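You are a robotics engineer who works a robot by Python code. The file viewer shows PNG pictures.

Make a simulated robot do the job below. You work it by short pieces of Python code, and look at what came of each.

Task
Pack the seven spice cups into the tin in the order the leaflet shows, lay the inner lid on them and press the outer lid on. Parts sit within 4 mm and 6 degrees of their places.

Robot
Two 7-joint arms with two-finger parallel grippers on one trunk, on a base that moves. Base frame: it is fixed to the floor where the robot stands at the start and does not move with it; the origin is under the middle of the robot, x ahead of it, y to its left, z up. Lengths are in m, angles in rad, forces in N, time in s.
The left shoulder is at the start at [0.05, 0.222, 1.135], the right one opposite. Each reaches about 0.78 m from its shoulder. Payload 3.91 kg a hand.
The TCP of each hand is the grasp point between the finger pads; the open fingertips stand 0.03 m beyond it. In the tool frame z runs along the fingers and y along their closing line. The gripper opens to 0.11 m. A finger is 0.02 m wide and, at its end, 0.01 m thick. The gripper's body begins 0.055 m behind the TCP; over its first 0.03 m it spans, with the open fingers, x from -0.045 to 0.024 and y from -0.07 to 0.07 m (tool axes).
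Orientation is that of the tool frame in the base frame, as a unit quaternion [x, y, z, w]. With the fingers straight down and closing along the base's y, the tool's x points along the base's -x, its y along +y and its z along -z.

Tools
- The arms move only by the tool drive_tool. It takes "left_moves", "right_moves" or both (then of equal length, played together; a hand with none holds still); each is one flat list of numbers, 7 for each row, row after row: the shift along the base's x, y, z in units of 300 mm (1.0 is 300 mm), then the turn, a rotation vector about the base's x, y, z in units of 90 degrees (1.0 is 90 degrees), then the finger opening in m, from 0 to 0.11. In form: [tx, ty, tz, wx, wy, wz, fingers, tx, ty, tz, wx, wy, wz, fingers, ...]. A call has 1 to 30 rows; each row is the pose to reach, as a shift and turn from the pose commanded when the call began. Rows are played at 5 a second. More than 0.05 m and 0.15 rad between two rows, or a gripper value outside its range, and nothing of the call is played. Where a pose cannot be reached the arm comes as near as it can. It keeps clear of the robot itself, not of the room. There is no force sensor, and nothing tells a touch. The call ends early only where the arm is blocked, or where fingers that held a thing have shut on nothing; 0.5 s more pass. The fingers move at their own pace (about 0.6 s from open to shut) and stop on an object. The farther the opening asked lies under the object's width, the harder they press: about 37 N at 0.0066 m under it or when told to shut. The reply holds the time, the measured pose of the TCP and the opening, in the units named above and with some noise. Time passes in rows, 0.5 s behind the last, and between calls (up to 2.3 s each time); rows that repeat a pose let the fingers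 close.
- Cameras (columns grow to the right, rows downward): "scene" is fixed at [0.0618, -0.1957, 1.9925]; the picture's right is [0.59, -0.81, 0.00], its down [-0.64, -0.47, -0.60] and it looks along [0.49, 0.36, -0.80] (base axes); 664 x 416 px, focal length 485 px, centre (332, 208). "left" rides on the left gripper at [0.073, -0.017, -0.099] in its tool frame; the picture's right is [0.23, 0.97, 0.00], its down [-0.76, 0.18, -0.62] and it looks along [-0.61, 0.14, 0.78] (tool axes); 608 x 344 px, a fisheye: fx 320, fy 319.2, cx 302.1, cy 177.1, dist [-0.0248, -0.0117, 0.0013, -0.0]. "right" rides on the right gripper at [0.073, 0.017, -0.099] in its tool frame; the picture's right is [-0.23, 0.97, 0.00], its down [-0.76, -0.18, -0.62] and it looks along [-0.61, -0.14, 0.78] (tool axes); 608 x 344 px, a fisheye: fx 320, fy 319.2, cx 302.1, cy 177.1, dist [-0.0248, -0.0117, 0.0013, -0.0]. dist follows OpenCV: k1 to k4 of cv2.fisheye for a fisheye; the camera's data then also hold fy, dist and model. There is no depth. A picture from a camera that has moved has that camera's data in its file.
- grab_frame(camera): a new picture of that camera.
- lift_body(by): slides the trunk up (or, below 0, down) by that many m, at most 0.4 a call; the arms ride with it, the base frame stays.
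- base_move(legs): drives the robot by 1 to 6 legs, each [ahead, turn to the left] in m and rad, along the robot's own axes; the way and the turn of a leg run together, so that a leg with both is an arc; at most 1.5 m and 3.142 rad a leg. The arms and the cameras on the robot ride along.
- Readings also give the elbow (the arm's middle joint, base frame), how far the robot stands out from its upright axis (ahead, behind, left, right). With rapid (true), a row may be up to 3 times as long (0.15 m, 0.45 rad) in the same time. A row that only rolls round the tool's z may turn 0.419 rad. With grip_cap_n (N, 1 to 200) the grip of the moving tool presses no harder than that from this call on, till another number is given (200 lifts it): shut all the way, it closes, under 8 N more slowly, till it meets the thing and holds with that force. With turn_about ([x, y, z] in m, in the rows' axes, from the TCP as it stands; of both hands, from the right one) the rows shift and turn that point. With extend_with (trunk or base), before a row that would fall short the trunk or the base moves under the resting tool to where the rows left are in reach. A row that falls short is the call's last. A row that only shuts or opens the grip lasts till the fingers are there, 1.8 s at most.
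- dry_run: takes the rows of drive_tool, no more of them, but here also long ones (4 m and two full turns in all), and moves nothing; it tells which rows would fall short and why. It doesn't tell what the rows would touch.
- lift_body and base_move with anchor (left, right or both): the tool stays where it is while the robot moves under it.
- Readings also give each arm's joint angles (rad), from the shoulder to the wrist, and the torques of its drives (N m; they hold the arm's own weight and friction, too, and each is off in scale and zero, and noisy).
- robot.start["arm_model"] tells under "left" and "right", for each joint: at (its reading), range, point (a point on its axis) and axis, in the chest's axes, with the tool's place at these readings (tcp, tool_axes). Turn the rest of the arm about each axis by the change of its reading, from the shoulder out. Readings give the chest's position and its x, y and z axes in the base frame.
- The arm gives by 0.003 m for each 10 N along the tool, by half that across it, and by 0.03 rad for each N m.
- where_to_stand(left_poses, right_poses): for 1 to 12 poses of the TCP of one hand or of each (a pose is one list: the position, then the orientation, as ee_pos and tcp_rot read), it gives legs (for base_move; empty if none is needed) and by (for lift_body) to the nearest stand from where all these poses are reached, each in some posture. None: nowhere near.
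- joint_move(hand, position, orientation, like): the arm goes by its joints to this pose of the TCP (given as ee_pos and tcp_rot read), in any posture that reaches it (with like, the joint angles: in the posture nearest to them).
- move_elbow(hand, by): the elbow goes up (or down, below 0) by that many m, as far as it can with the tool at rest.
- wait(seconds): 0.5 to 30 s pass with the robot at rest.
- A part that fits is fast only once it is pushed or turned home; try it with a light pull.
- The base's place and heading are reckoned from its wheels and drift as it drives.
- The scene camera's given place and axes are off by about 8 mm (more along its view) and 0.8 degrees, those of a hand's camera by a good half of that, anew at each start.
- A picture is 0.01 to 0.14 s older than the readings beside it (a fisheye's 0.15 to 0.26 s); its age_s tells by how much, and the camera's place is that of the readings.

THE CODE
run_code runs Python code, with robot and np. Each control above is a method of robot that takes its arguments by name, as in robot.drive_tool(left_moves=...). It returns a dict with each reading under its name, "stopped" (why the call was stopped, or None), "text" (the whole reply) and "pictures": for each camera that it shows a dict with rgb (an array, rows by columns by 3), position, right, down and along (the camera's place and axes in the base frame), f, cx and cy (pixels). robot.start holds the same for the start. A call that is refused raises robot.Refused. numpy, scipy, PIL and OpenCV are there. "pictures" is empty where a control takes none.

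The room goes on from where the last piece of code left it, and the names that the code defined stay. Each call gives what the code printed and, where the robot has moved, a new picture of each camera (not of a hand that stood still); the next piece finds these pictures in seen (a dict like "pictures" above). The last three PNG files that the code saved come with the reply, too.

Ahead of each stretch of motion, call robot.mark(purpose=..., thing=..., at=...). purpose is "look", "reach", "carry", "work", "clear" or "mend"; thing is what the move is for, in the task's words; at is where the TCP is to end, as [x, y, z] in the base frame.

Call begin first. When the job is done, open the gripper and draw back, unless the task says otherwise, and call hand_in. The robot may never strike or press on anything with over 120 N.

Request:
begin()

```text
The code runs in /workdir/runs/start0.
time: 0.0
left_ee_pos: [0.2537, 0.5059, 1.1233]
left_tcp_rot: [0.002, 1.0, -0.001, 0.0]
left_grip_width: 0.11
left_joint angles: [0.55, 2.267, -0.504, 1.815, 2.171, -1.574, -0.113]
left_joint torques: [2.39, 9.6, 5.77, -3.74, 0.06, -0.03, -0.03]
left_elbow: [-0.0313, 0.457, 1.2997]
right_ee_pos: [0.3878, -0.113, 1.1043]
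right_tcp_rot: [0.002, 1.0, 0.0, 0.0]
right_grip_width: 0.1099
right_joint angles: [1.84, 0.599, -1.358, 1.833, -1.25, 1.855, -1.834]
right_joint torques: [11.74, -1.23, 4.91, -1.76, 0.02, 0.05, -0.23]
right_elbow: [0.297, -0.3728, 1.2068]
trunk travel left (down, up): [-0.377, 0.106]
robot x, y, heading: [-0.0003, 0.0011, -0.001]
stands out: [0.432, 0.293, 0.576, 0.437]
chest position: [-0.0007, 0.0, 1.1342]
chest axes: [[1.0, 0.0, 0.0], [0.0, 1.0, 0.0], [0.0, 0.0, 1.0]]
at 0 s; pictures: scene, right, left
```

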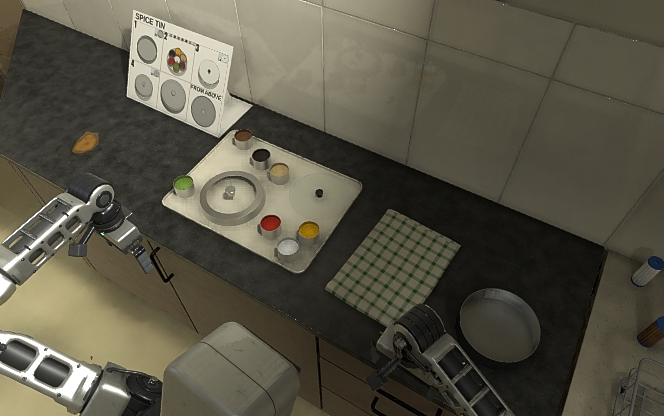

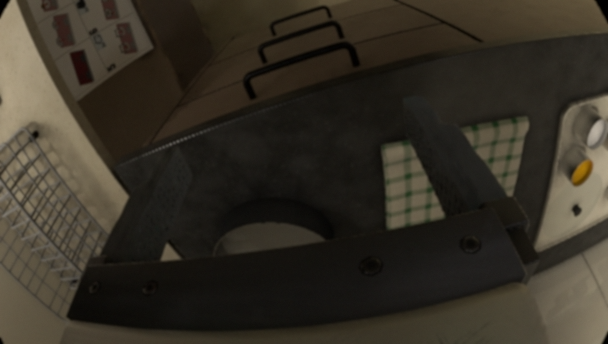

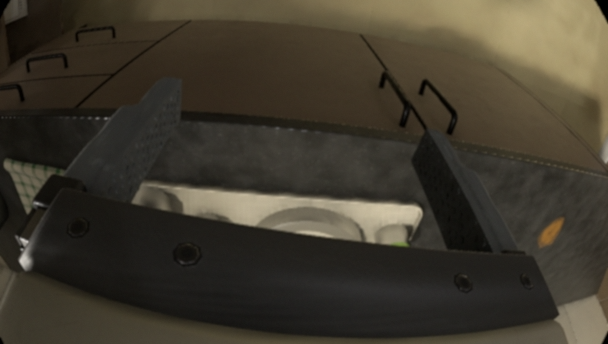

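```python
from PIL import Image
import cv2
print(robot.start.keys())
print(robot.start['arm_model'])
p=robot.start['pictures']
for k in p:
    print(k,{a:b for a,b in p[k].items() if a!='rgb'})
def crop(img,x0,y0,x1,y1,s,name):
    im=Image.fromarray(np.clip(img,0,255).astype(np.uint8)).crop((x0,y0,x1,y1)).resize(((x1-x0)*s,(y1-y0)*s),Image.BICUBIC); im.save(name)
ims=[robot.grab_frame(camera='scene')['pictures']['scene']['rgb'].astype(float) for i in range(10)]
S0=np.mean(ims,0)
crop(S0,115,0,255,145,7,'a.png')
crop(S0,150,115,375,285,5,'b.png')
```

```text
dict_keys(['stopped', 'text', 'time', 'left_ee_pos', 'left_tcp_rot', 'left_grip_width', 'left_joint angles', 'left_joint torques', 'left_elbow', 'right_ee_pos', 'right_tcp_rot', 'right_grip_width', 'right_joint angles', 'right_joint torques', 'right_elbow', 'trunk travel left (down, up)', 'robot x, y, heading', 'stands out', 'chest position', 'chest axes', 'pictures', 'arm_model'])
{'left': {'at': [0.54943, 2.26683, -0.50388, 1.81602, 2.17032, -1.57481, -0.11414], 'range': [[-1.15192, 2.96706], [-0.40143, 2.56563], [-2.56563, 2.56563], [0.03491, 2.51327], [-2.86234, 2.86234], [-2.00713, 2.00713], [-3.00197, 3.00197]], 'point': [[0.05, 0.1578, 0.0], [0.05, 0.2222, 0.0], [0.0201, 0.2908, 0.0488], [-0.0308, 0.4568, 0.1656], [0.0588, 0.4837, 0.1773], [0.2533, 0.5061, 0.1781], [0.2534, 0.5061, 0.1231]], 'axis': [[0.0, -1.0, 0.0], [0.8528, 0.0, 0.5222], [0.3349, -0.7674, -0.5468], [-0.0609, 0.5615, -0.8252], [-0.9935, -0.1141, -0.0044], [0.1141, -0.9935, -0.0006], [-0.0003, -0.0006, 1.0]], 'slides': [False, False, False, False, False, False, False], 'tcp': [0.2534, 0.5062, -0.0119], 'tool_axes': [[-1.0, -0.0003, -0.0003], [-0.0003, 1.0, 0.0006], [0.0003, 0.0006, -1.0]]}, 'right': {'at': [1.83993, 0.59847, -1.35822, 1.83172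, -1.24966, 1.85546, -1.83486], 'range': [[-1.15192, 2.96706], [-0.40143, 2.56563], [-2.56563, 2.56563], [0.03491, 2.51327], [-2.86234, 2.86234], [-2.00713, 2.00713], [-3.00197, 3.00197]], 'point': [[0.05, -0.1578, 0.0], [0.05, -0.2222, 0.0], [0.1211, -0.2725, 0.0196], [0.2965, -0.3738, 0.0724], [0.3377, -0.2952, 0.1043], [0.3873, -0.1139, 0.1594], [0.3873, -0.1139, 0.1044]], 'axis': [[0.0, -1.0, 0.0], [0.2659, 0.0, -0.964], [0.7964, -0.5634, 0.2196], [-0.3745, -0.1743, 0.9107], [0.2532, 0.9256, 0.2813], [-0.9646, 0.2638, 0.0005], [-0.0003, 0.0005, -1.0]], 'slides': [False, False, False, False, False, False, False], 'tcp': [0.3872, -0.1138, -0.0306], 'tool_axes': [[-1.0, 0.0029, 0.0003], [0.0029, 1.0, 0.0005], [-0.0003, 0.0005, -1.0]]}}
scene {'position': array([ 0.0618, -0.1957,  1.9925]), 'right': array([ 0.5924, -0.8057,  0.    ]), 'down': array([-0.642 , -0.472 , -0.6042]), 'along': array([ 0.4868,  0.3579, -0.7968]), 'f': 484.7, 'cx': 332.0, 'cy': 208.0, 'age_s': 0.029}
right {'position': array([ 0.3146, -0.098 ,  1.2025]), 'right': array([2.302e-01, 9.731e-01, 4.000e-04]), 'down': array([ 0.7612, -0.1803,  0.6229]), 'along': array([ 0.6063, -0.1431, -0.7822]), 'f': 320.0, 'cx': 302.1, 'cy': 177.1, 'fy': 319.2, 'dist': array([-0.0248, -0.0117,  0.0013, -0.    ]), 'model': 'fisheye', 'age_s': 0.201}
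left {'position': array([0.1795, 0.4888, 1.2219]), 'right': array([-0.227 ,  0.9739,  0.    ]), 'down': array([0.7613, 0.1775, 0.6236]), 'along': array([ 0.6074,  0.1416, -0.7817]), 'f': 320.0, 'cx': 302.1, 'cy': 177.1, 'fy': 319.2, 'dist': array([-0.0248, -0.0117,  0.0013, -0.    ]), 'model': 'fisheye', 'age_s': 0.218}
at 0 s; pictures: a.png, b.png
```

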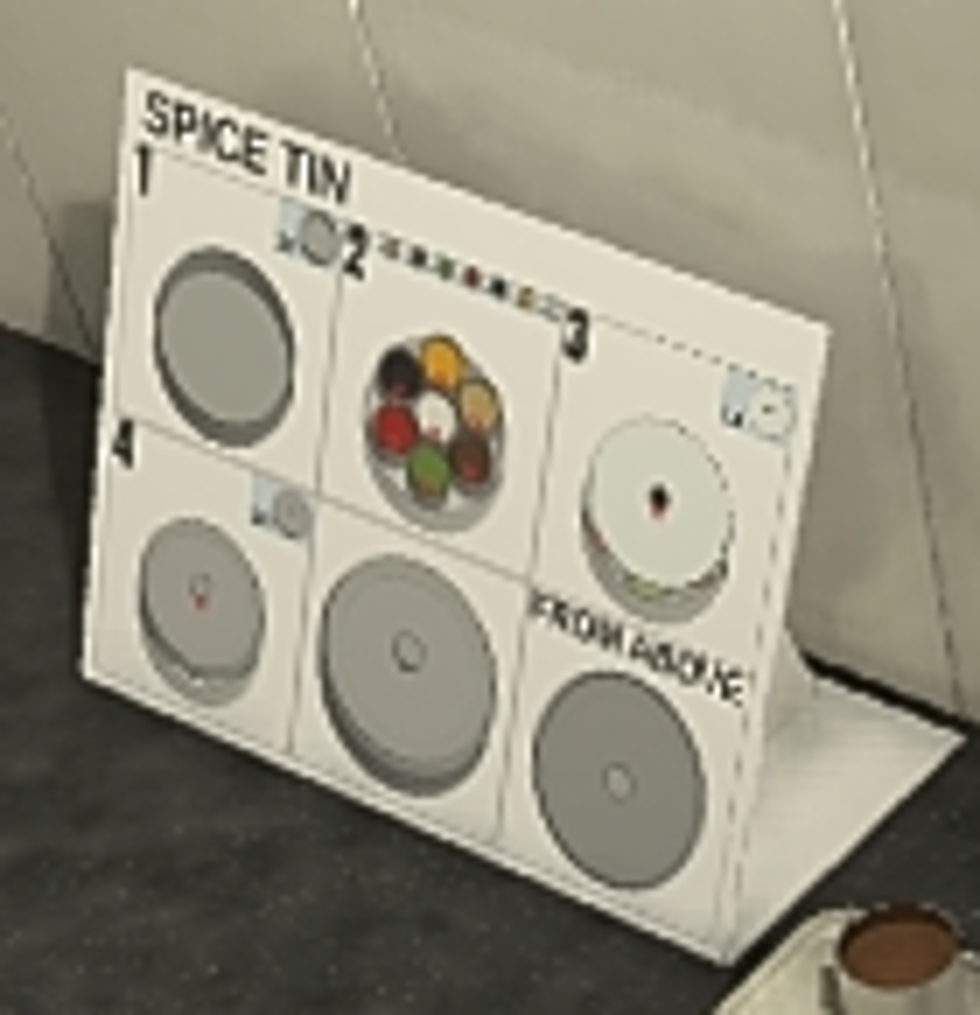

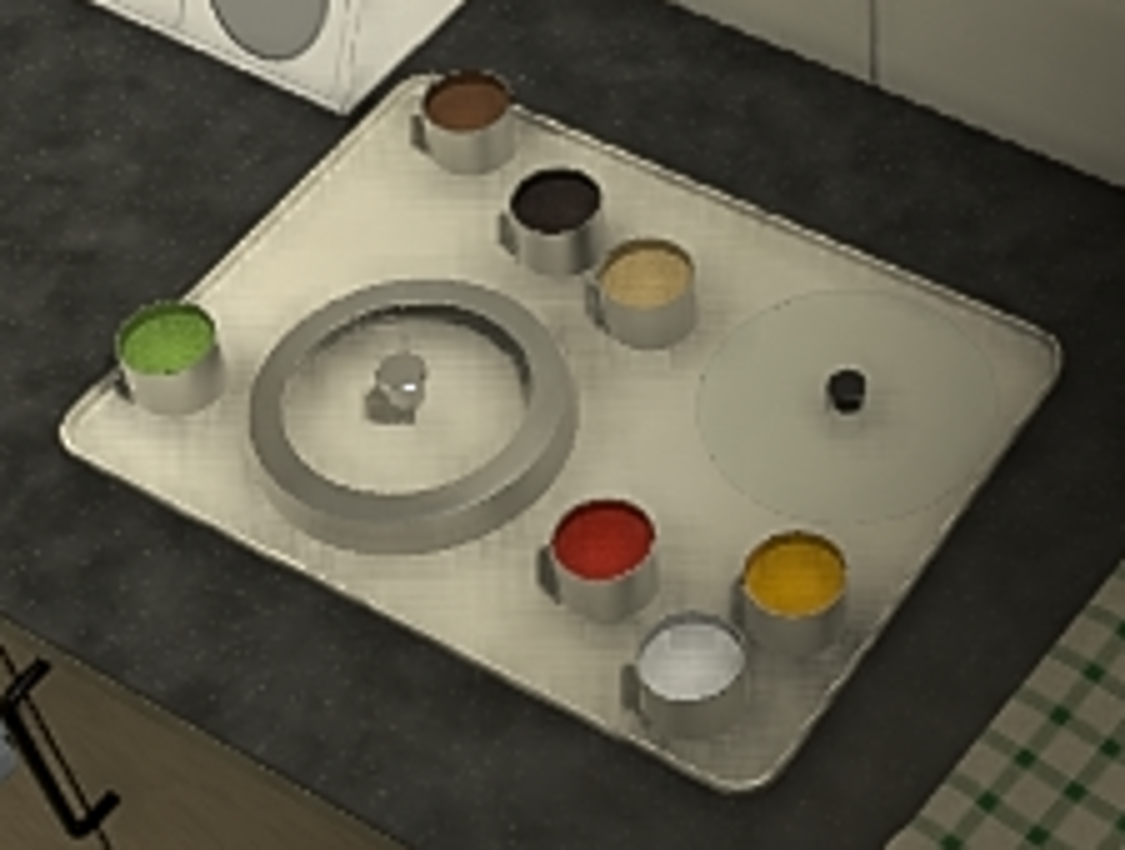

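```python
def grab(c,n=6):
    ps=[robot.grab_frame(camera=c)['pictures'][c] for i in range(n)]
    p=dict(ps[-1]); p['rgb']=np.mean([q['rgb'].astype(float) for q in ps],0)
    for k in ['position','right','down','along']: p[k]=np.mean([q[k] for q in ps],0)
    return p
SC=grab('scene',10); R0=grab('right',8); L0=grab('left',8)
crop(S0*1.5,440,265,570,385,8,'a.png')
crop(R0['rgb']*1.8,0,0,608,344,3,'b.png')
crop(L0['rgb']*1.5,0,0,608,344,3,'c.png')
```

```text
at 0 s; pictures: a.png, b.png, c.png
```

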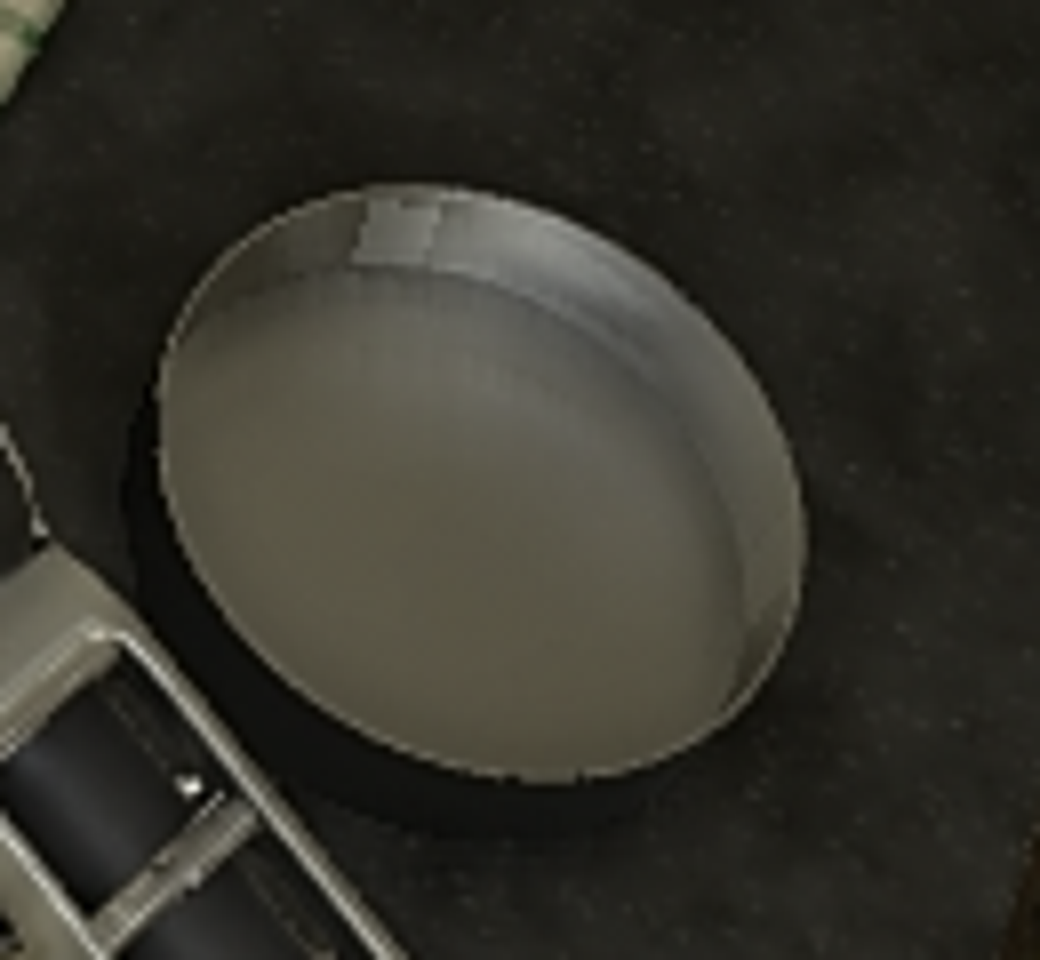

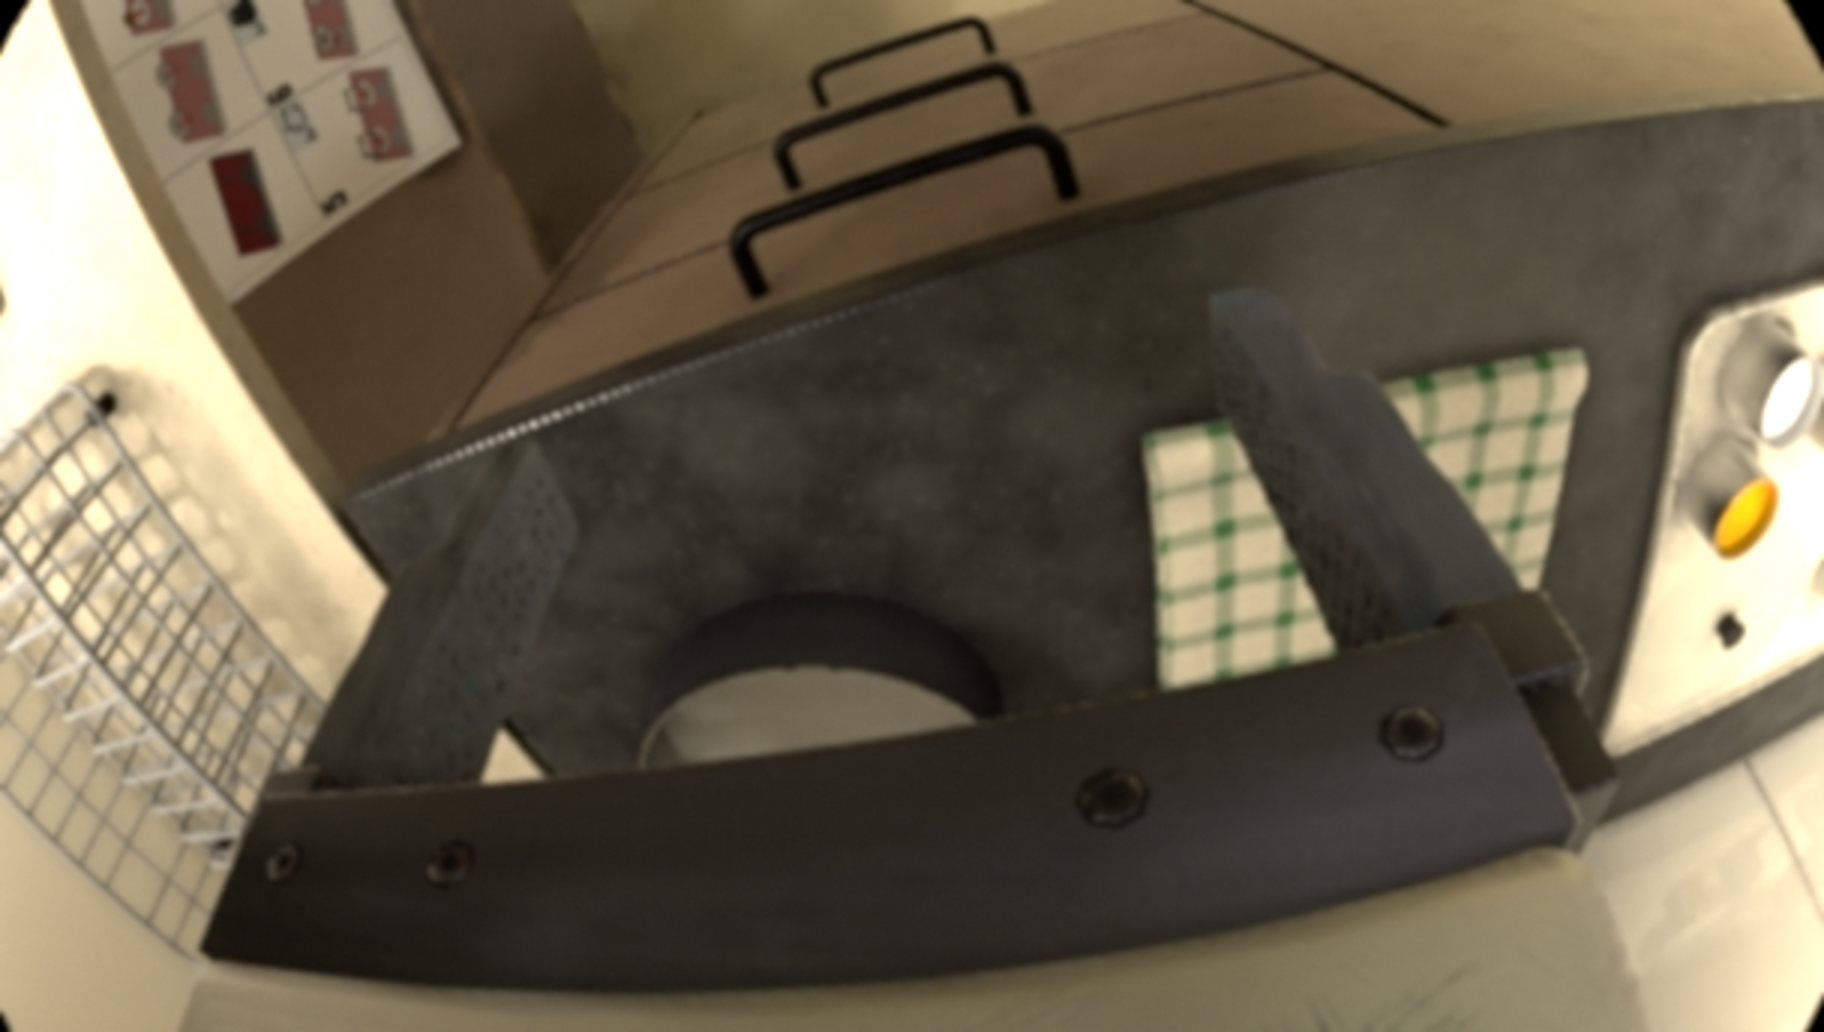

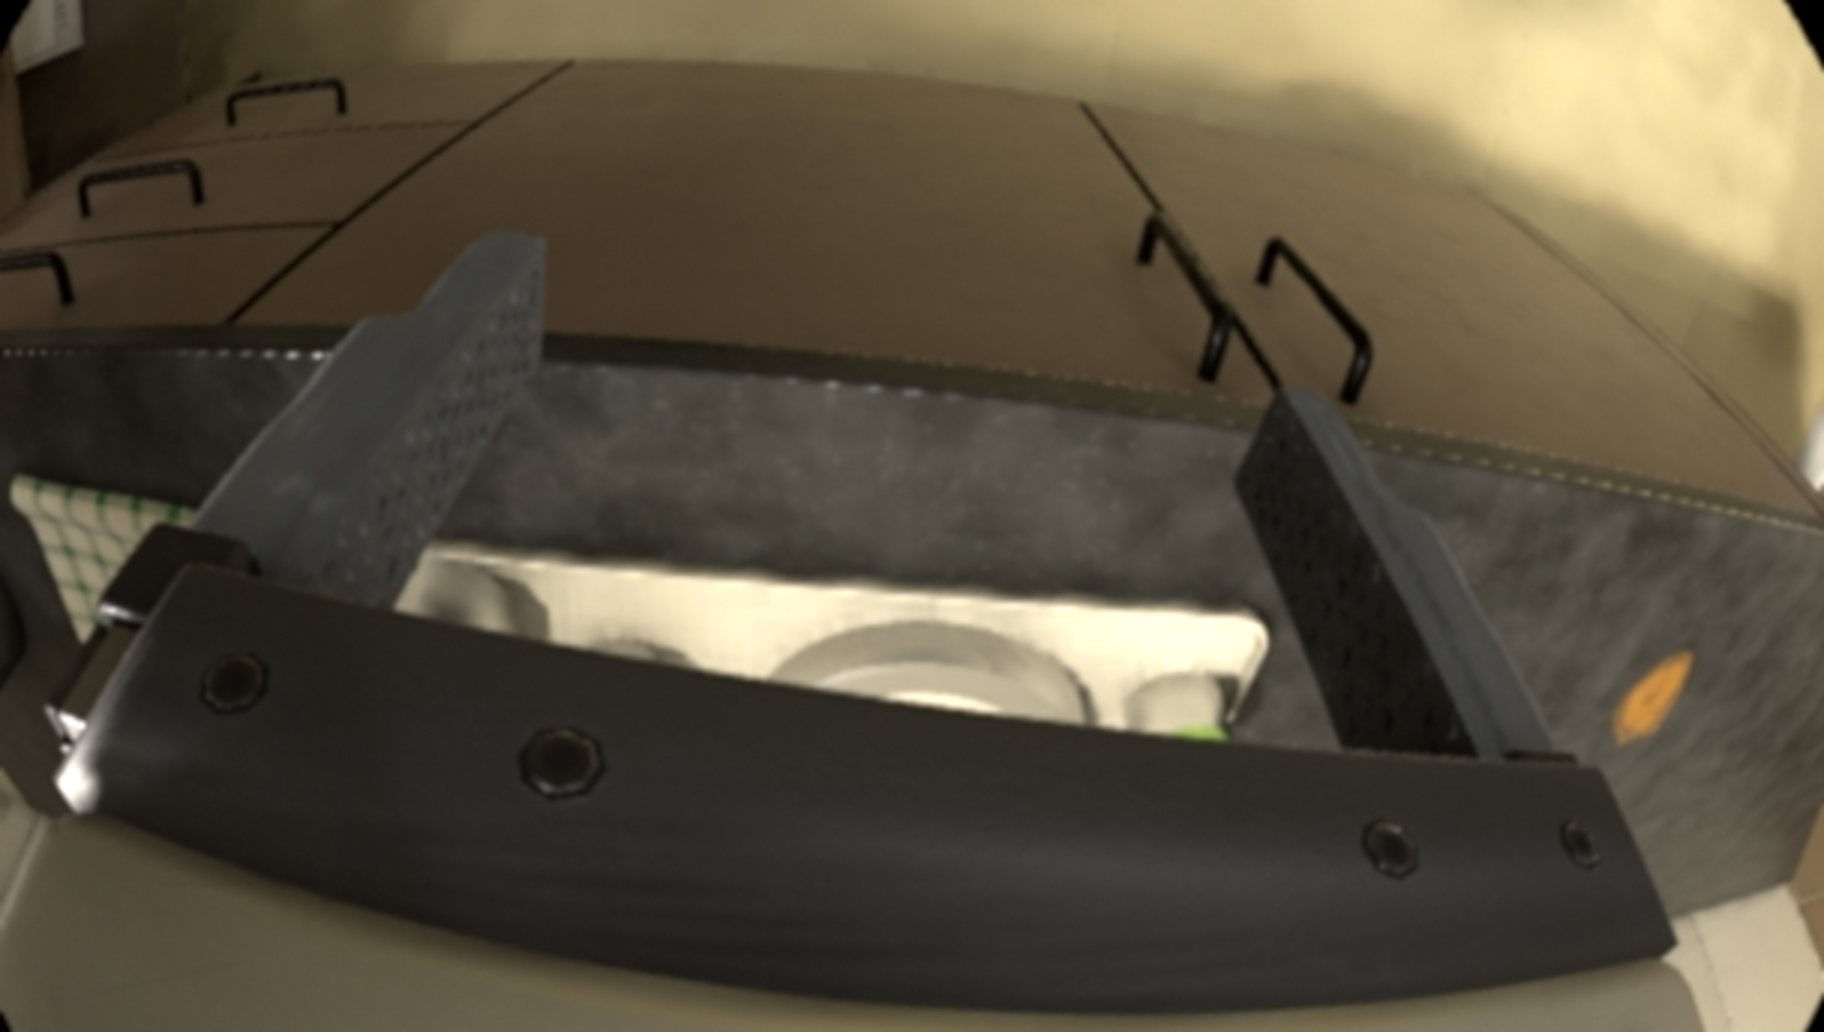

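```python
from scipy.spatial.transform import Rotation as Rot
from scipy.optimize import least_squares
def ray(p,u,v):
    x=(u-p['cx'])/p['f']; y=(v-p['cy'])/p.get('fy',p['f'])
    if p.get('model')=='fisheye':
        td=np.hypot(x,y); k=p['dist']; t=td
        for i in range(20): t=td/(1+k[0]*t**2+k[1]*t**4+k[2]*t**6+k[3]*t**8)
        d=np.array([x/max(td,1e-9)*np.sin(t),y/max(td,1e-9)*np.sin(t),np.cos(t)])
    else:
        d=np.array([x,y,1.]); d/=np.linalg.norm(d)
    w=d[0]*p['right']+d[1]*p['down']+d[2]*p['along']
    return w/np.linalg.norm(w)
def proj(p,X):
    X=np.asarray(X,float)-p['position']
    x=X@p['right'];y=X@p['down'];z=X@p['along']
    if p.get('model')=='fisheye':
        r=np.hypot(x,y); t=np.arctan2(r,z); k=p['dist']
        td=t*(1+k[0]*t**2+k[1]*t**4+k[2]*t**6+k[3]*t**8)
        s=td/np.maximum(r,1e-12)
    else: s=1/z
    return np.stack([p['cx']+p['f']*x*s,p['cy']+p.get('fy',p['f'])*y*s],-1)
def onz(p,u,v,z):
    d=ray(p,u,v); return p['position']+d*(z-p['position'][2])/d[2]
def tri(obs):
    A=np.zeros((3,3));b=np.zeros(3)
    for p,u,v in obs:
        d=ray(p,u,v);M=np.eye(3)-np.outer(d,d);A+=M;b+=M@p['position']
    X=np.linalg.solve(A,b)
    return X,[np.round(proj(p,X)-[u,v],1) for p,u,v in obs]
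np.set_printoptions(precision=4,suppress=True,linewidth=160)
cups_px={'brown':(467,101),'black':(556,201),'tan':(647,274),'green':(167,338),'red':(604,540),'yellow':(795,574),'white':(691,657)}
cups_px={k:(150+u/5,115+v/5) for k,(u,v) in cups_px.items()}
print('yellow',tri([(SC,*cups_px['yellow']),(R0,1746/3,518/3)]))
print('white',tri([(SC,*cups_px['white']),(R0,1792/3,402/3)]))
print('knob',tri([(SC,150+846/5,115+390/5),(R0,1730/3,630/3)]))
print('cloth',tri([(SC,325.5,289),(R0,1584/3,350/3),(L0,14/3,478/3)]))
print('stain',tri([(SC,86,143),(L0,1654/3,698/3)]))
print('tray',tri([(SC,162,201),(L0,1264/3,618/3)]))
```

```text
yellow (array([0.6259, 0.2914, 0.9181]), [array([ 1.4, -0.6]), array([ 1.1, -2. ])])
white (array([0.5535, 0.3043, 0.9161]), [array([ 1.4, -0.9]), array([ 0.8, -2.6])])
knob (array([0.7583, 0.3587, 0.8934]), [array([ 1.1, -0.3]), array([ 0.9, -1.3])])
cloth (array([0.4664, 0.1081, 0.9721]), [array([ 4.3, 11.5]), array([12.5, -5.3]), array([ 4.5, 14.5])])
stain (array([0.4724, 1.0954, 0.8896]), [array([-4.7,  0. ]), array([-5.2,  1.7])])
tray (array([0.4878, 0.7654, 0.8375]), [array([-1.9, -2.6]), array([-4.1, -3.5])])
at 0 s; pictures: none, as the robot has not moved
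```

```python
def topdown(p,z,xr,yr,res,gain=1.0,off=0.5):
    xs=np.arange(xr[1],xr[0],-res); ys=np.arange(yr[1],yr[0],-res)
    X,Y=np.meshgrid(xs,ys,indexing='ij')
    uv=proj(p,np.stack([X,Y,np.full_like(X,z)],-1)).astype(np.float32)-off
    return np.clip(cv2.remap((p['rgb']*gain).astype(np.float32),uv[...,0],uv[...,1],cv2.INTER_CUBIC),0,255).astype(np.uint8)
def grid(im,xr,yr,res,step):
    im=im.copy()
    for x in np.arange(np.ceil(xr[0]/step)*step,xr[1],step):
        r=int(round((xr[1]-x)/res)); cv2.line(im,(0,r),(im.shape[1],r),(0,200,255),1); cv2.putText(im,'%.2f'%x,(2,r-2),0,0.4,(255,255,0),1)
    for y in np.arange(np.ceil(yr[0]/step)*step,yr[1],step):
        c=int(round((yr[1]-y)/res)); cv2.line(im,(c,0),(c,im.shape[0]),(0,200,255),1); cv2.putText(im,'%.2f'%y,(c+2,12),0,0.4,(255,255,0),1)
    return im
xr=(0.2,1.1);yr=(-0.5,1.2)
for p,n in [(SC,'a'),(R0,'b'),(L0,'c')]:
    Image.fromarray(grid(topdown(p,0.875,xr,yr,0.001,1.3),xr,yr,0.001,0.1)).save(n+'.png')
```

```text
at 0 s; pictures: a.png, b.png, c.png
```

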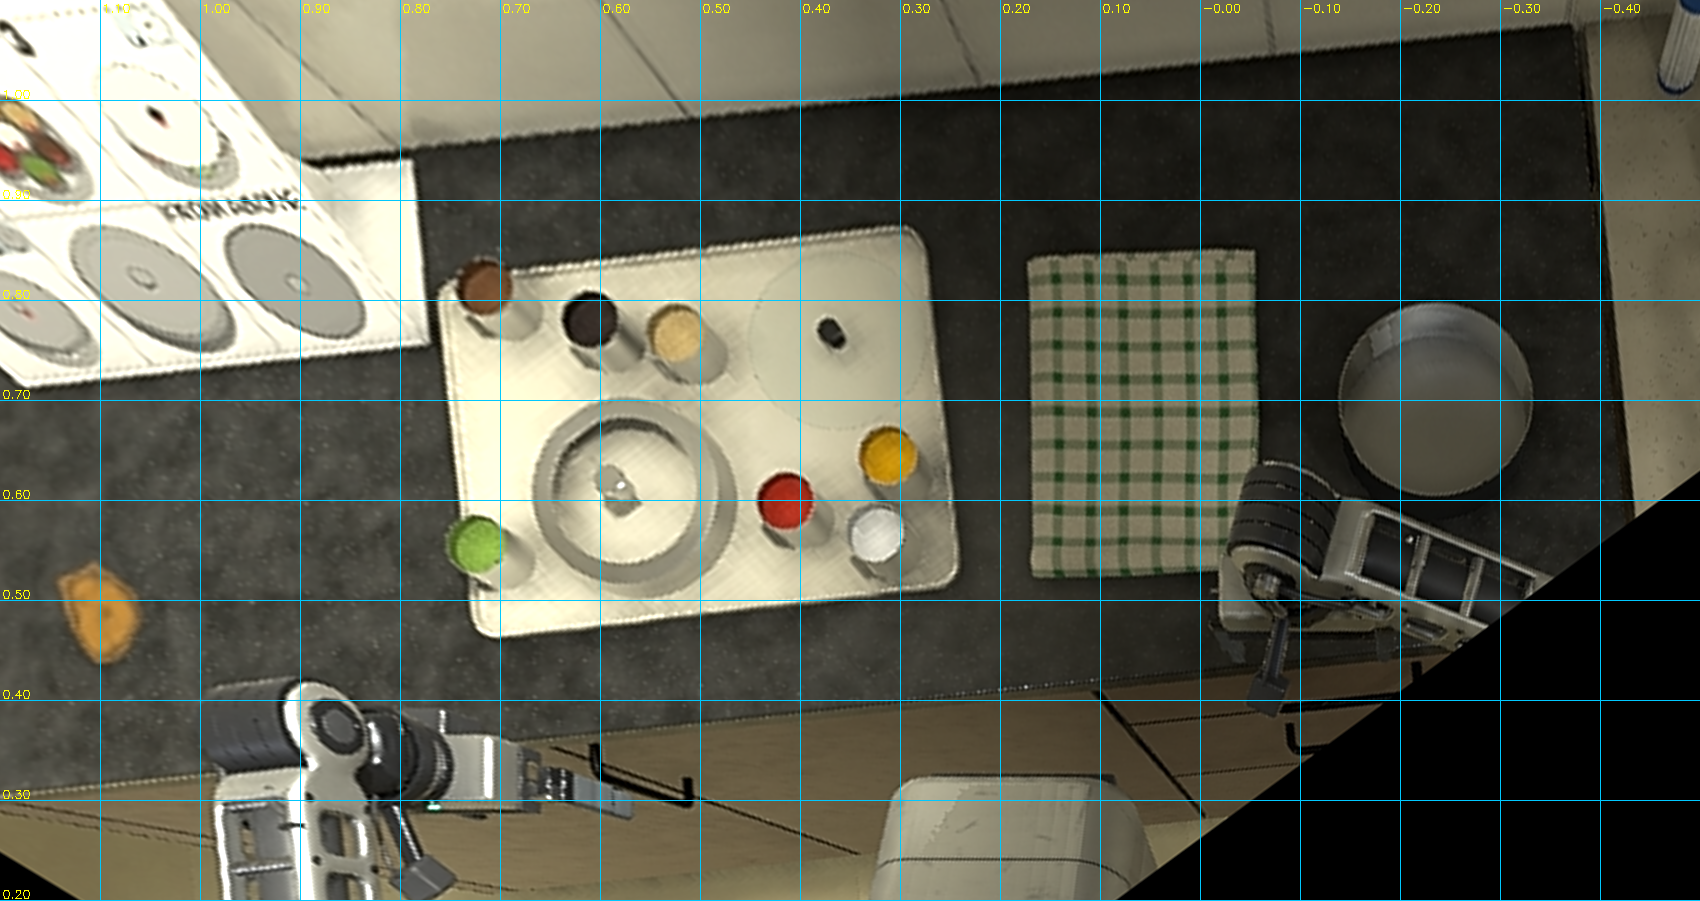

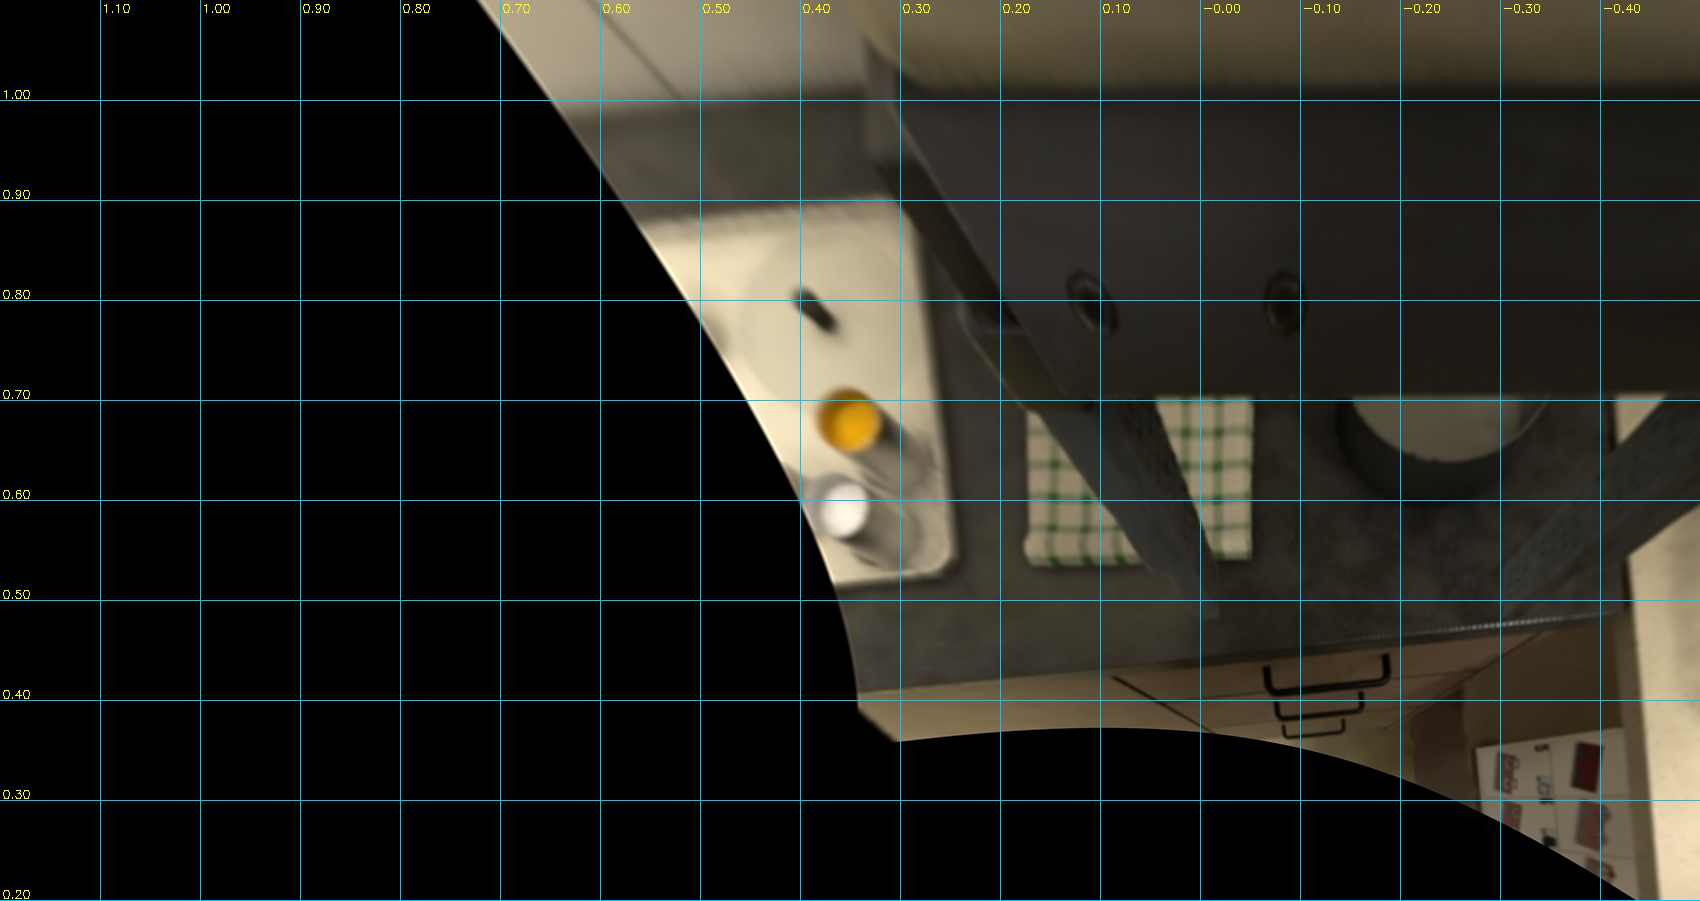

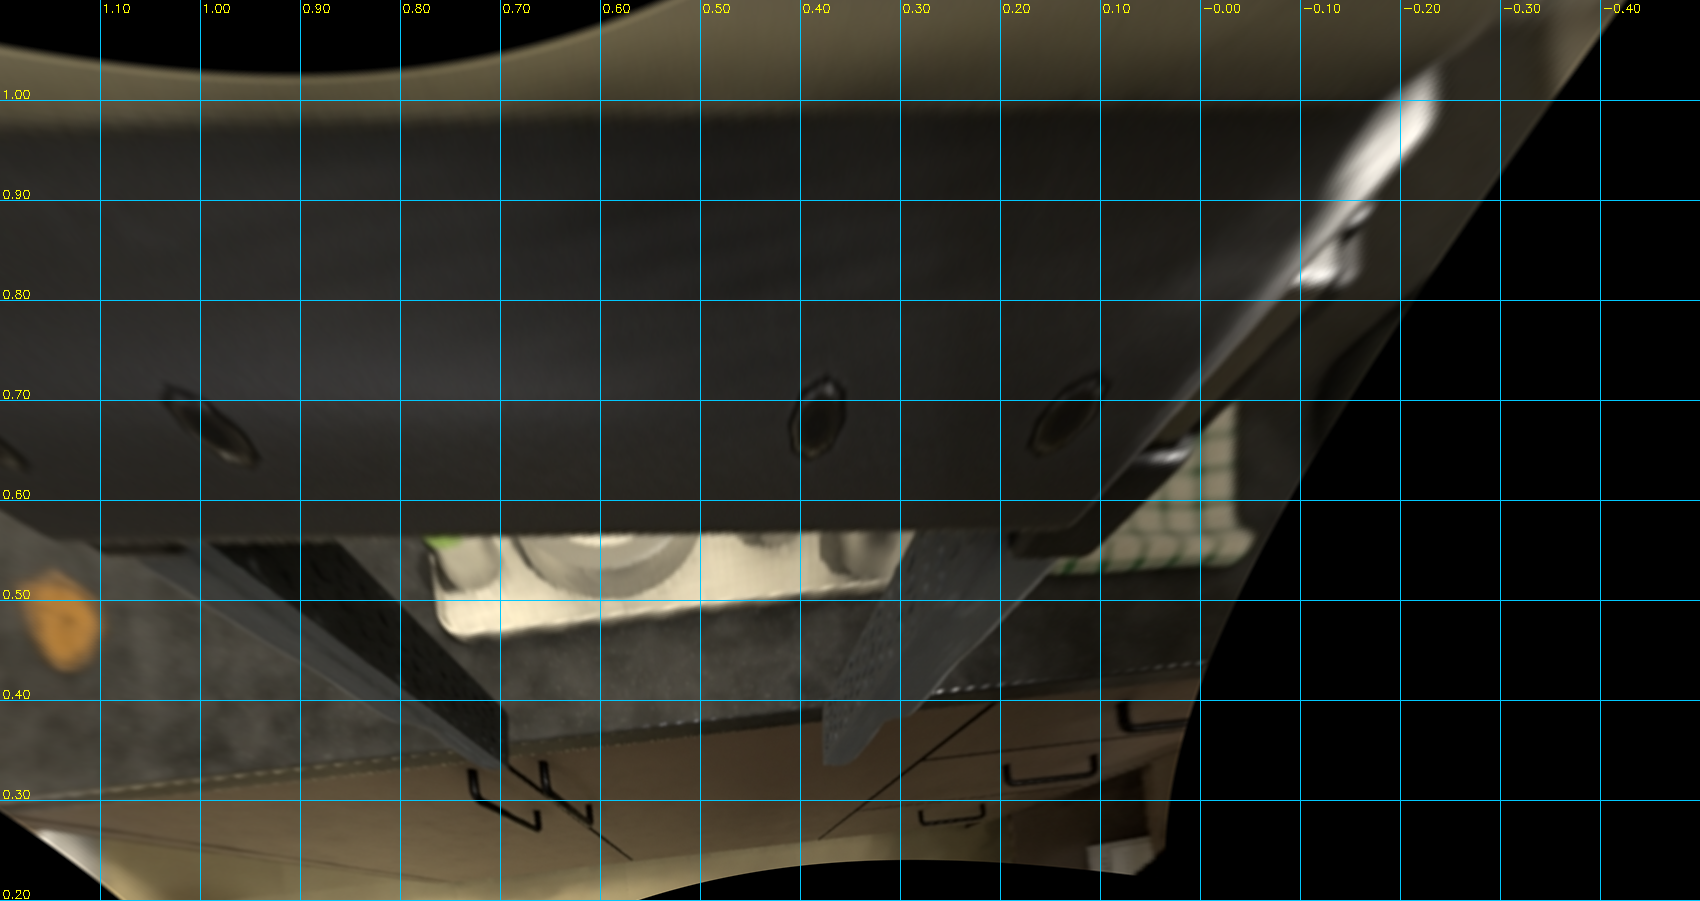

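```python
cups={k:onz(SC,*v,0.92) for k,v in cups_px.items()}
print(cups)
Q0=Rot.from_quat([0,1,0,0])
def qy(deg): return Rot.from_euler('z',deg,degrees=True)*Q0
def pose(p,deg): return [float(a) for a in p]+[float(a) for a in qy(deg).as_quat()]
def wts(**k):
    try:
        r=robot.where_to_stand(**k)
    except robot.Refused as e:
        print('refused',e); return
    legs=r.get('legs')
    x=y=h=0
    if legs:
        for a,t in legs:
            if abs(t)<1e-6: x+=a*np.cos(h);y+=a*np.sin(h)
            else:
                x+=a/t*(np.sin(h+t)-np.sin(h)); y-=a/t*(np.cos(h+t)-np.cos(h)); h+=t
    print(r['text'].replace('\n',' | '),'->',round(x,3),round(y,3),round(np.degrees(h),1),'n',round(.994*x+.108*y,3))
wts(left_poses=[pose([0.78,0.68,0.94],0)])
wts(right_poses=[pose([0.78,0.68,0.94],0)])
wts(left_poses=[pose([0.74,-0.23,0.94],0)])
wts(right_poses=[pose([0.74,-0.23,0.94],0)])
wts(left_poses=[pose([0.72,-0.27,0.94],0),pose([0.74,0.5,0.94],0)])
wts(right_poses=[pose([0.72,-0.27,0.94],0),pose([0.74,0.5,0.94],0)])
wts(left_poses=[pose([0.72,-0.27,0.94],0),pose([0.78,0.68,0.94],0)])
for x in [0.82,0.86,0.9,0.94]:
    wts(left_poses=[pose([x,0.3,0.94],0)])
```

```text
{'brown': array([0.7832, 0.6794, 0.92  ]), 'black': array([0.7517, 0.5775, 0.92  ]), 'tan': array([0.7391, 0.4951, 0.92  ]), 'green': array([0.5367, 0.6869, 0.92  ]), 'red': array([0.5775, 0.3896, 0.92  ]), 'yellow': array([0.6213, 0.2923, 0.92  ]), 'white': array([0.5474, 0.3037, 0.92  ])}
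legs: [[0.0, 1.447], [0.6047, 0.0], [0.0, -2.494]] | by: 0.0 -> 0.075 0.6 -60.0 n 0.139
legs: [[0.0, 1.461], [0.6792, 0.0], [0.0, -0.414]] | by: 0.0 -> 0.074 0.675 60.0 n 0.147
legs: [[0.0, -1.107], [0.1677, 0.0], [0.0, 0.059]] | by: 0.0 -> 0.075 -0.15 -60.0 n 0.058
legs: [[0.0, -0.785], [0.1061, 0.0], [0.0, 1.833]] | by: 0.0 -> 0.075 -0.075 60.0 n 0.067
legs: None | by: None -> 0 0 0.0 n 0.0
legs: None | by: None -> 0 0 0.0 n 0.0
legs: None | by: None -> 0 0 0.0 n 0.0
legs: [[0.0, 1.107], [0.1677, 0.0], [0.0, -2.154]] | by: 0.0 -> 0.075 0.15 -60.0 n 0.091
legs: None | by: None -> 0 0 0.0 n 0.0
legs: None | by: None -> 0 0 0.0 n 0.0
legs: None | by: None -> 0 0 0.0 n 0.0
at 0 s; pictures: scene
```

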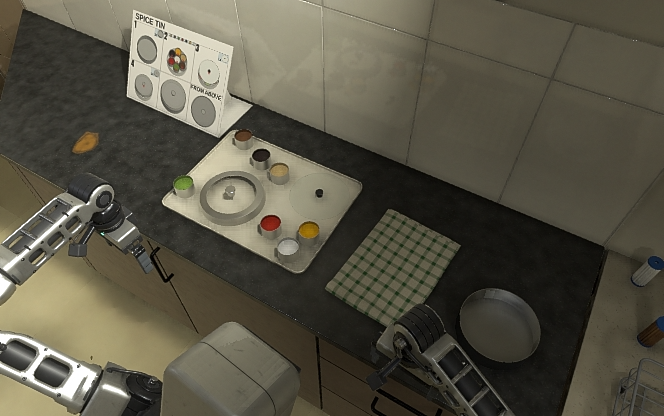

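```python
for p_ in [[0.86,-0.1,0.94],[0.9,-0.1,0.94],[0.86,0.1,0.94],[0.9,0.1,0.94],[0.82,0.68,0.94],[0.84,0.5,0.94],[0.84,0.3,0.94]]:
    print(p_,end=' '); wts(left_poses=[pose(p_,0)])
AM=robot.start['arm_model']
def fk(hand,q,full=False):
    m=AM[hand]; R=np.eye(3); t=np.zeros(3); pts=[]
    for i in range(7):
        a=np.array(m['axis'][i]);a/=np.linalg.norm(a); p=np.array(m['point'][i])
        pts.append(R@p+t)
        Ri=Rot.from_rotvec(a*(q[i]-m['at'][i])).as_matrix()
        t=t+R@(p-Ri@p); R=R@Ri
    T=R@np.array(m['tcp'])+t; A=R@np.array(m['tool_axes']).T
    return (T,A,np.array(pts)) if full else (T,A)
P=np.array(AM['left']['point'])
print(np.linalg.norm(P[3]-P[1]),np.linalg.norm(P[5]-P[3]))
print(fk('left',np.zeros(7),True))
```

```text
[0.86, -0.1, 0.94] legs: None | by: None -> 0 0 0.0 n 0.0
[0.9, -0.1, 0.94] legs: None | by: None -> 0 0 0.0 n 0.0
[0.86, 0.1, 0.94] legs: None | by: None -> 0 0 0.0 n 0.0
[0.9, 0.1, 0.94] legs: None | by: None -> 0 0 0.0 n 0.0
[0.82, 0.68, 0.94] legs: [[0.0, 1.429], [0.5303, 0.0], [0.0, -2.477]] | by: 0.0 -> 0.075 0.525 -60.0 n 0.131
[0.84, 0.5, 0.94] legs: [[0.0, 1.374], [0.3824, 0.0], [0.0, -2.421]] | by: 0.0 -> 0.075 0.375 -60.0 n 0.115
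[0.84, 0.3, 0.94] legs: [[0.0, 1.107], [0.1677, 0.0], [0.0, -2.154]] | by: 0.0 -> 0.075 0.15 -60.0 n 0.091
0.298310509369013 0.28861661421338863
(array([ 0.05  ,  0.2223, -0.7756]), array([[-1.    , -0.0001, -0.0001],
       [-0.0001,  1.    ,  0.0001],
       [ 0.0001,  0.0001, -1.    ]]), array([[ 0.05  ,  0.1578,  0.    ],
       [ 0.05  ,  0.2222,  0.    ],
       [ 0.05  ,  0.2221, -0.0893],
       [ 0.07  ,  0.2222, -0.2976],
       [ 0.05  ,  0.2222, -0.3898],
       [ 0.0499,  0.2223, -0.5856],
       [ 0.05  ,  0.2223, -0.6406]]))
at 0 s; pictures: scene
```

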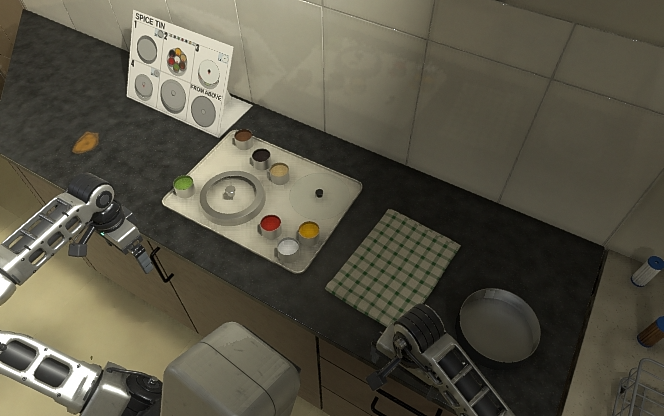

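```python
r=robot.grab_frame(camera='left'); print(r['text'])
robot.mark(purpose='reach',thing='tan spice cup',at=[0.739,0.495,0.94])
r=robot.base_move(legs=[[0,-1.62]]); print(r['text'])
```

```text
taken
time: 4.4
left_ee_pos: [0.4767, -0.3062, 1.1237]
left_tcp_rot: [0.744, 0.669, 0.0, -0.001]
left_grip_width: 0.11
left_joint angles: [0.55, 2.265, -0.504, 1.815, 2.169, -1.576, -0.113]
left_joint torques: [2.61, 10.04, 5.52, -3.76, 0.07, -0.01, -0.03]
left_elbow: [0.4579, -0.0193, 1.2987]
right_ee_pos: [-0.1542, -0.373, 1.1037]
right_tcp_rot: [0.745, 0.667, 0.0, 0.0]
right_grip_width: 0.1099
right_joint angles: [1.84, 0.599, -1.358, 1.831, -1.251, 1.855, -1.836]
right_joint torques: [11.42, -1.7, 4.8, -2.0, 0.03, 0.09, -0.21]
right_elbow: [-0.4037, -0.252, 1.2047]
trunk travel left (down, up): [-0.377, 0.106]
robot x, y, heading: [0.0006, 0.0022, -1.678]
stands out: [0.433, 0.293, 0.577, 0.437]
chest position: [-0.0006, 0.0, 1.1342]
chest axes: [[-0.1063, -0.9943, 0.0], [0.9943, -0.1063, -0.0001], [0.0001, 0.0, 1.0]]
at 4 s; pictures: scene, right, left
```

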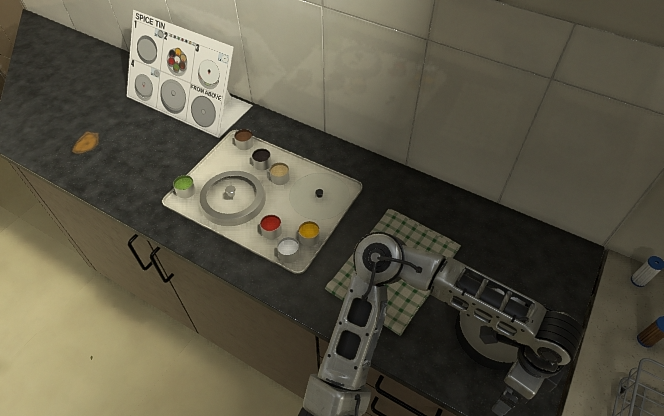

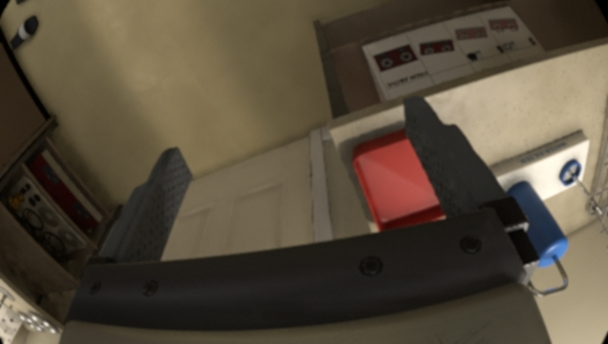

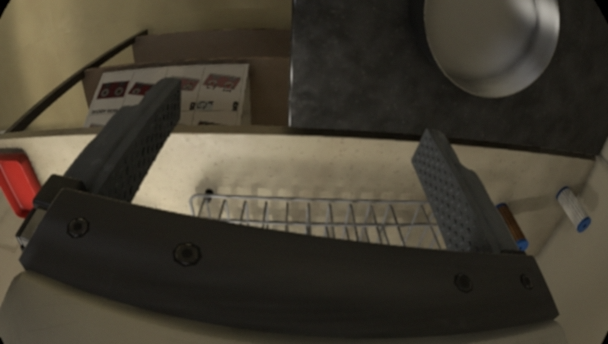

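```python
def Tcam(p):
    R=np.stack([p['right'],p['down'],p['along']],1); U,_,Vt=np.linalg.svd(R); return U@Vt,np.array(p['position'])
for rr in [robot.start,r]:
    Rt=Rot.from_quat(rr['left_tcp_rot']).as_matrix(); Rc,pc=Tcam(rr['pictures']['left'])
    print(Rt.T@(pc-np.array(rr['left_ee_pos']))); print((Rt.T@Rc).T)
L1=grab('left',10); R1=grab('right',6); S1=grab('scene',6)
ps=[robot.grab_frame(camera='left')['pictures']['left'] for i in range(12)]
print(np.std([q['position'] for q in ps],0),np.std([q['along'] for q in ps],0))
print(robot.grab_frame(camera='left').keys())
crop(L1['rgb']*1.5,380,0,608,150,6,'a.png')
```

```text
[ 0.0741 -0.0176 -0.0986]
[[ 0.2309  0.973  -0.0019]
 [-0.7606  0.1793 -0.624 ]
 [-0.6068  0.1456  0.7814]]
Traceback (most recent call last):
  File "code8", line 5, in <module>
    Rt=Rot.from_quat(rr['left_tcp_rot']).as_matrix(); Rc,pc=Tcam(rr['pictures']['left'])
                                                                 ~~~~~~~~~~~~~~^^^^^^^^
KeyError: 'left'
at 4 s; pictures: none, as the robot has not moved
```

```python
print(r['pictures'].keys())
L1=grab('left',10); R1=grab('right',6); S1=grab('scene',6)
ps=[robot.grab_frame(camera='left')['pictures']['left'] for i in range(12)]
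print(np.std([q['position'] for q in ps],0),np.std([q['along'] for q in ps],0))
print(robot.grab_frame(camera='left').keys())
for P_,rr in [(L0,robot.start),(L1,r)]:
    Rt=Rot.from_quat(rr['left_tcp_rot']).as_matrix(); Rc,pc=Tcam(P_)
    print(Rt.T@(pc-np.array(rr['left_ee_pos']))); print((Rt.T@Rc).T)
crop(L1['rgb']*1.5,380,0,608,150,6,'a.png')
```

```text
dict_keys([])
[0. 0. 0.] [0. 0. 0.]
dict_keys(['stopped', 'text', 'taken', 'pictures'])
[ 0.0741 -0.0176 -0.0986]
[[ 0.2309  0.973  -0.0019]
 [-0.7606  0.1793 -0.624 ]
 [-0.6068  0.1456  0.7814]]
[ 0.0732 -0.0177 -0.0979]
[[ 0.2273  0.9738 -0.002 ]
 [-0.7616  0.1764 -0.6236]
 [-0.6069  0.1433  0.7817]]
at 4 s; pictures: a.png
```

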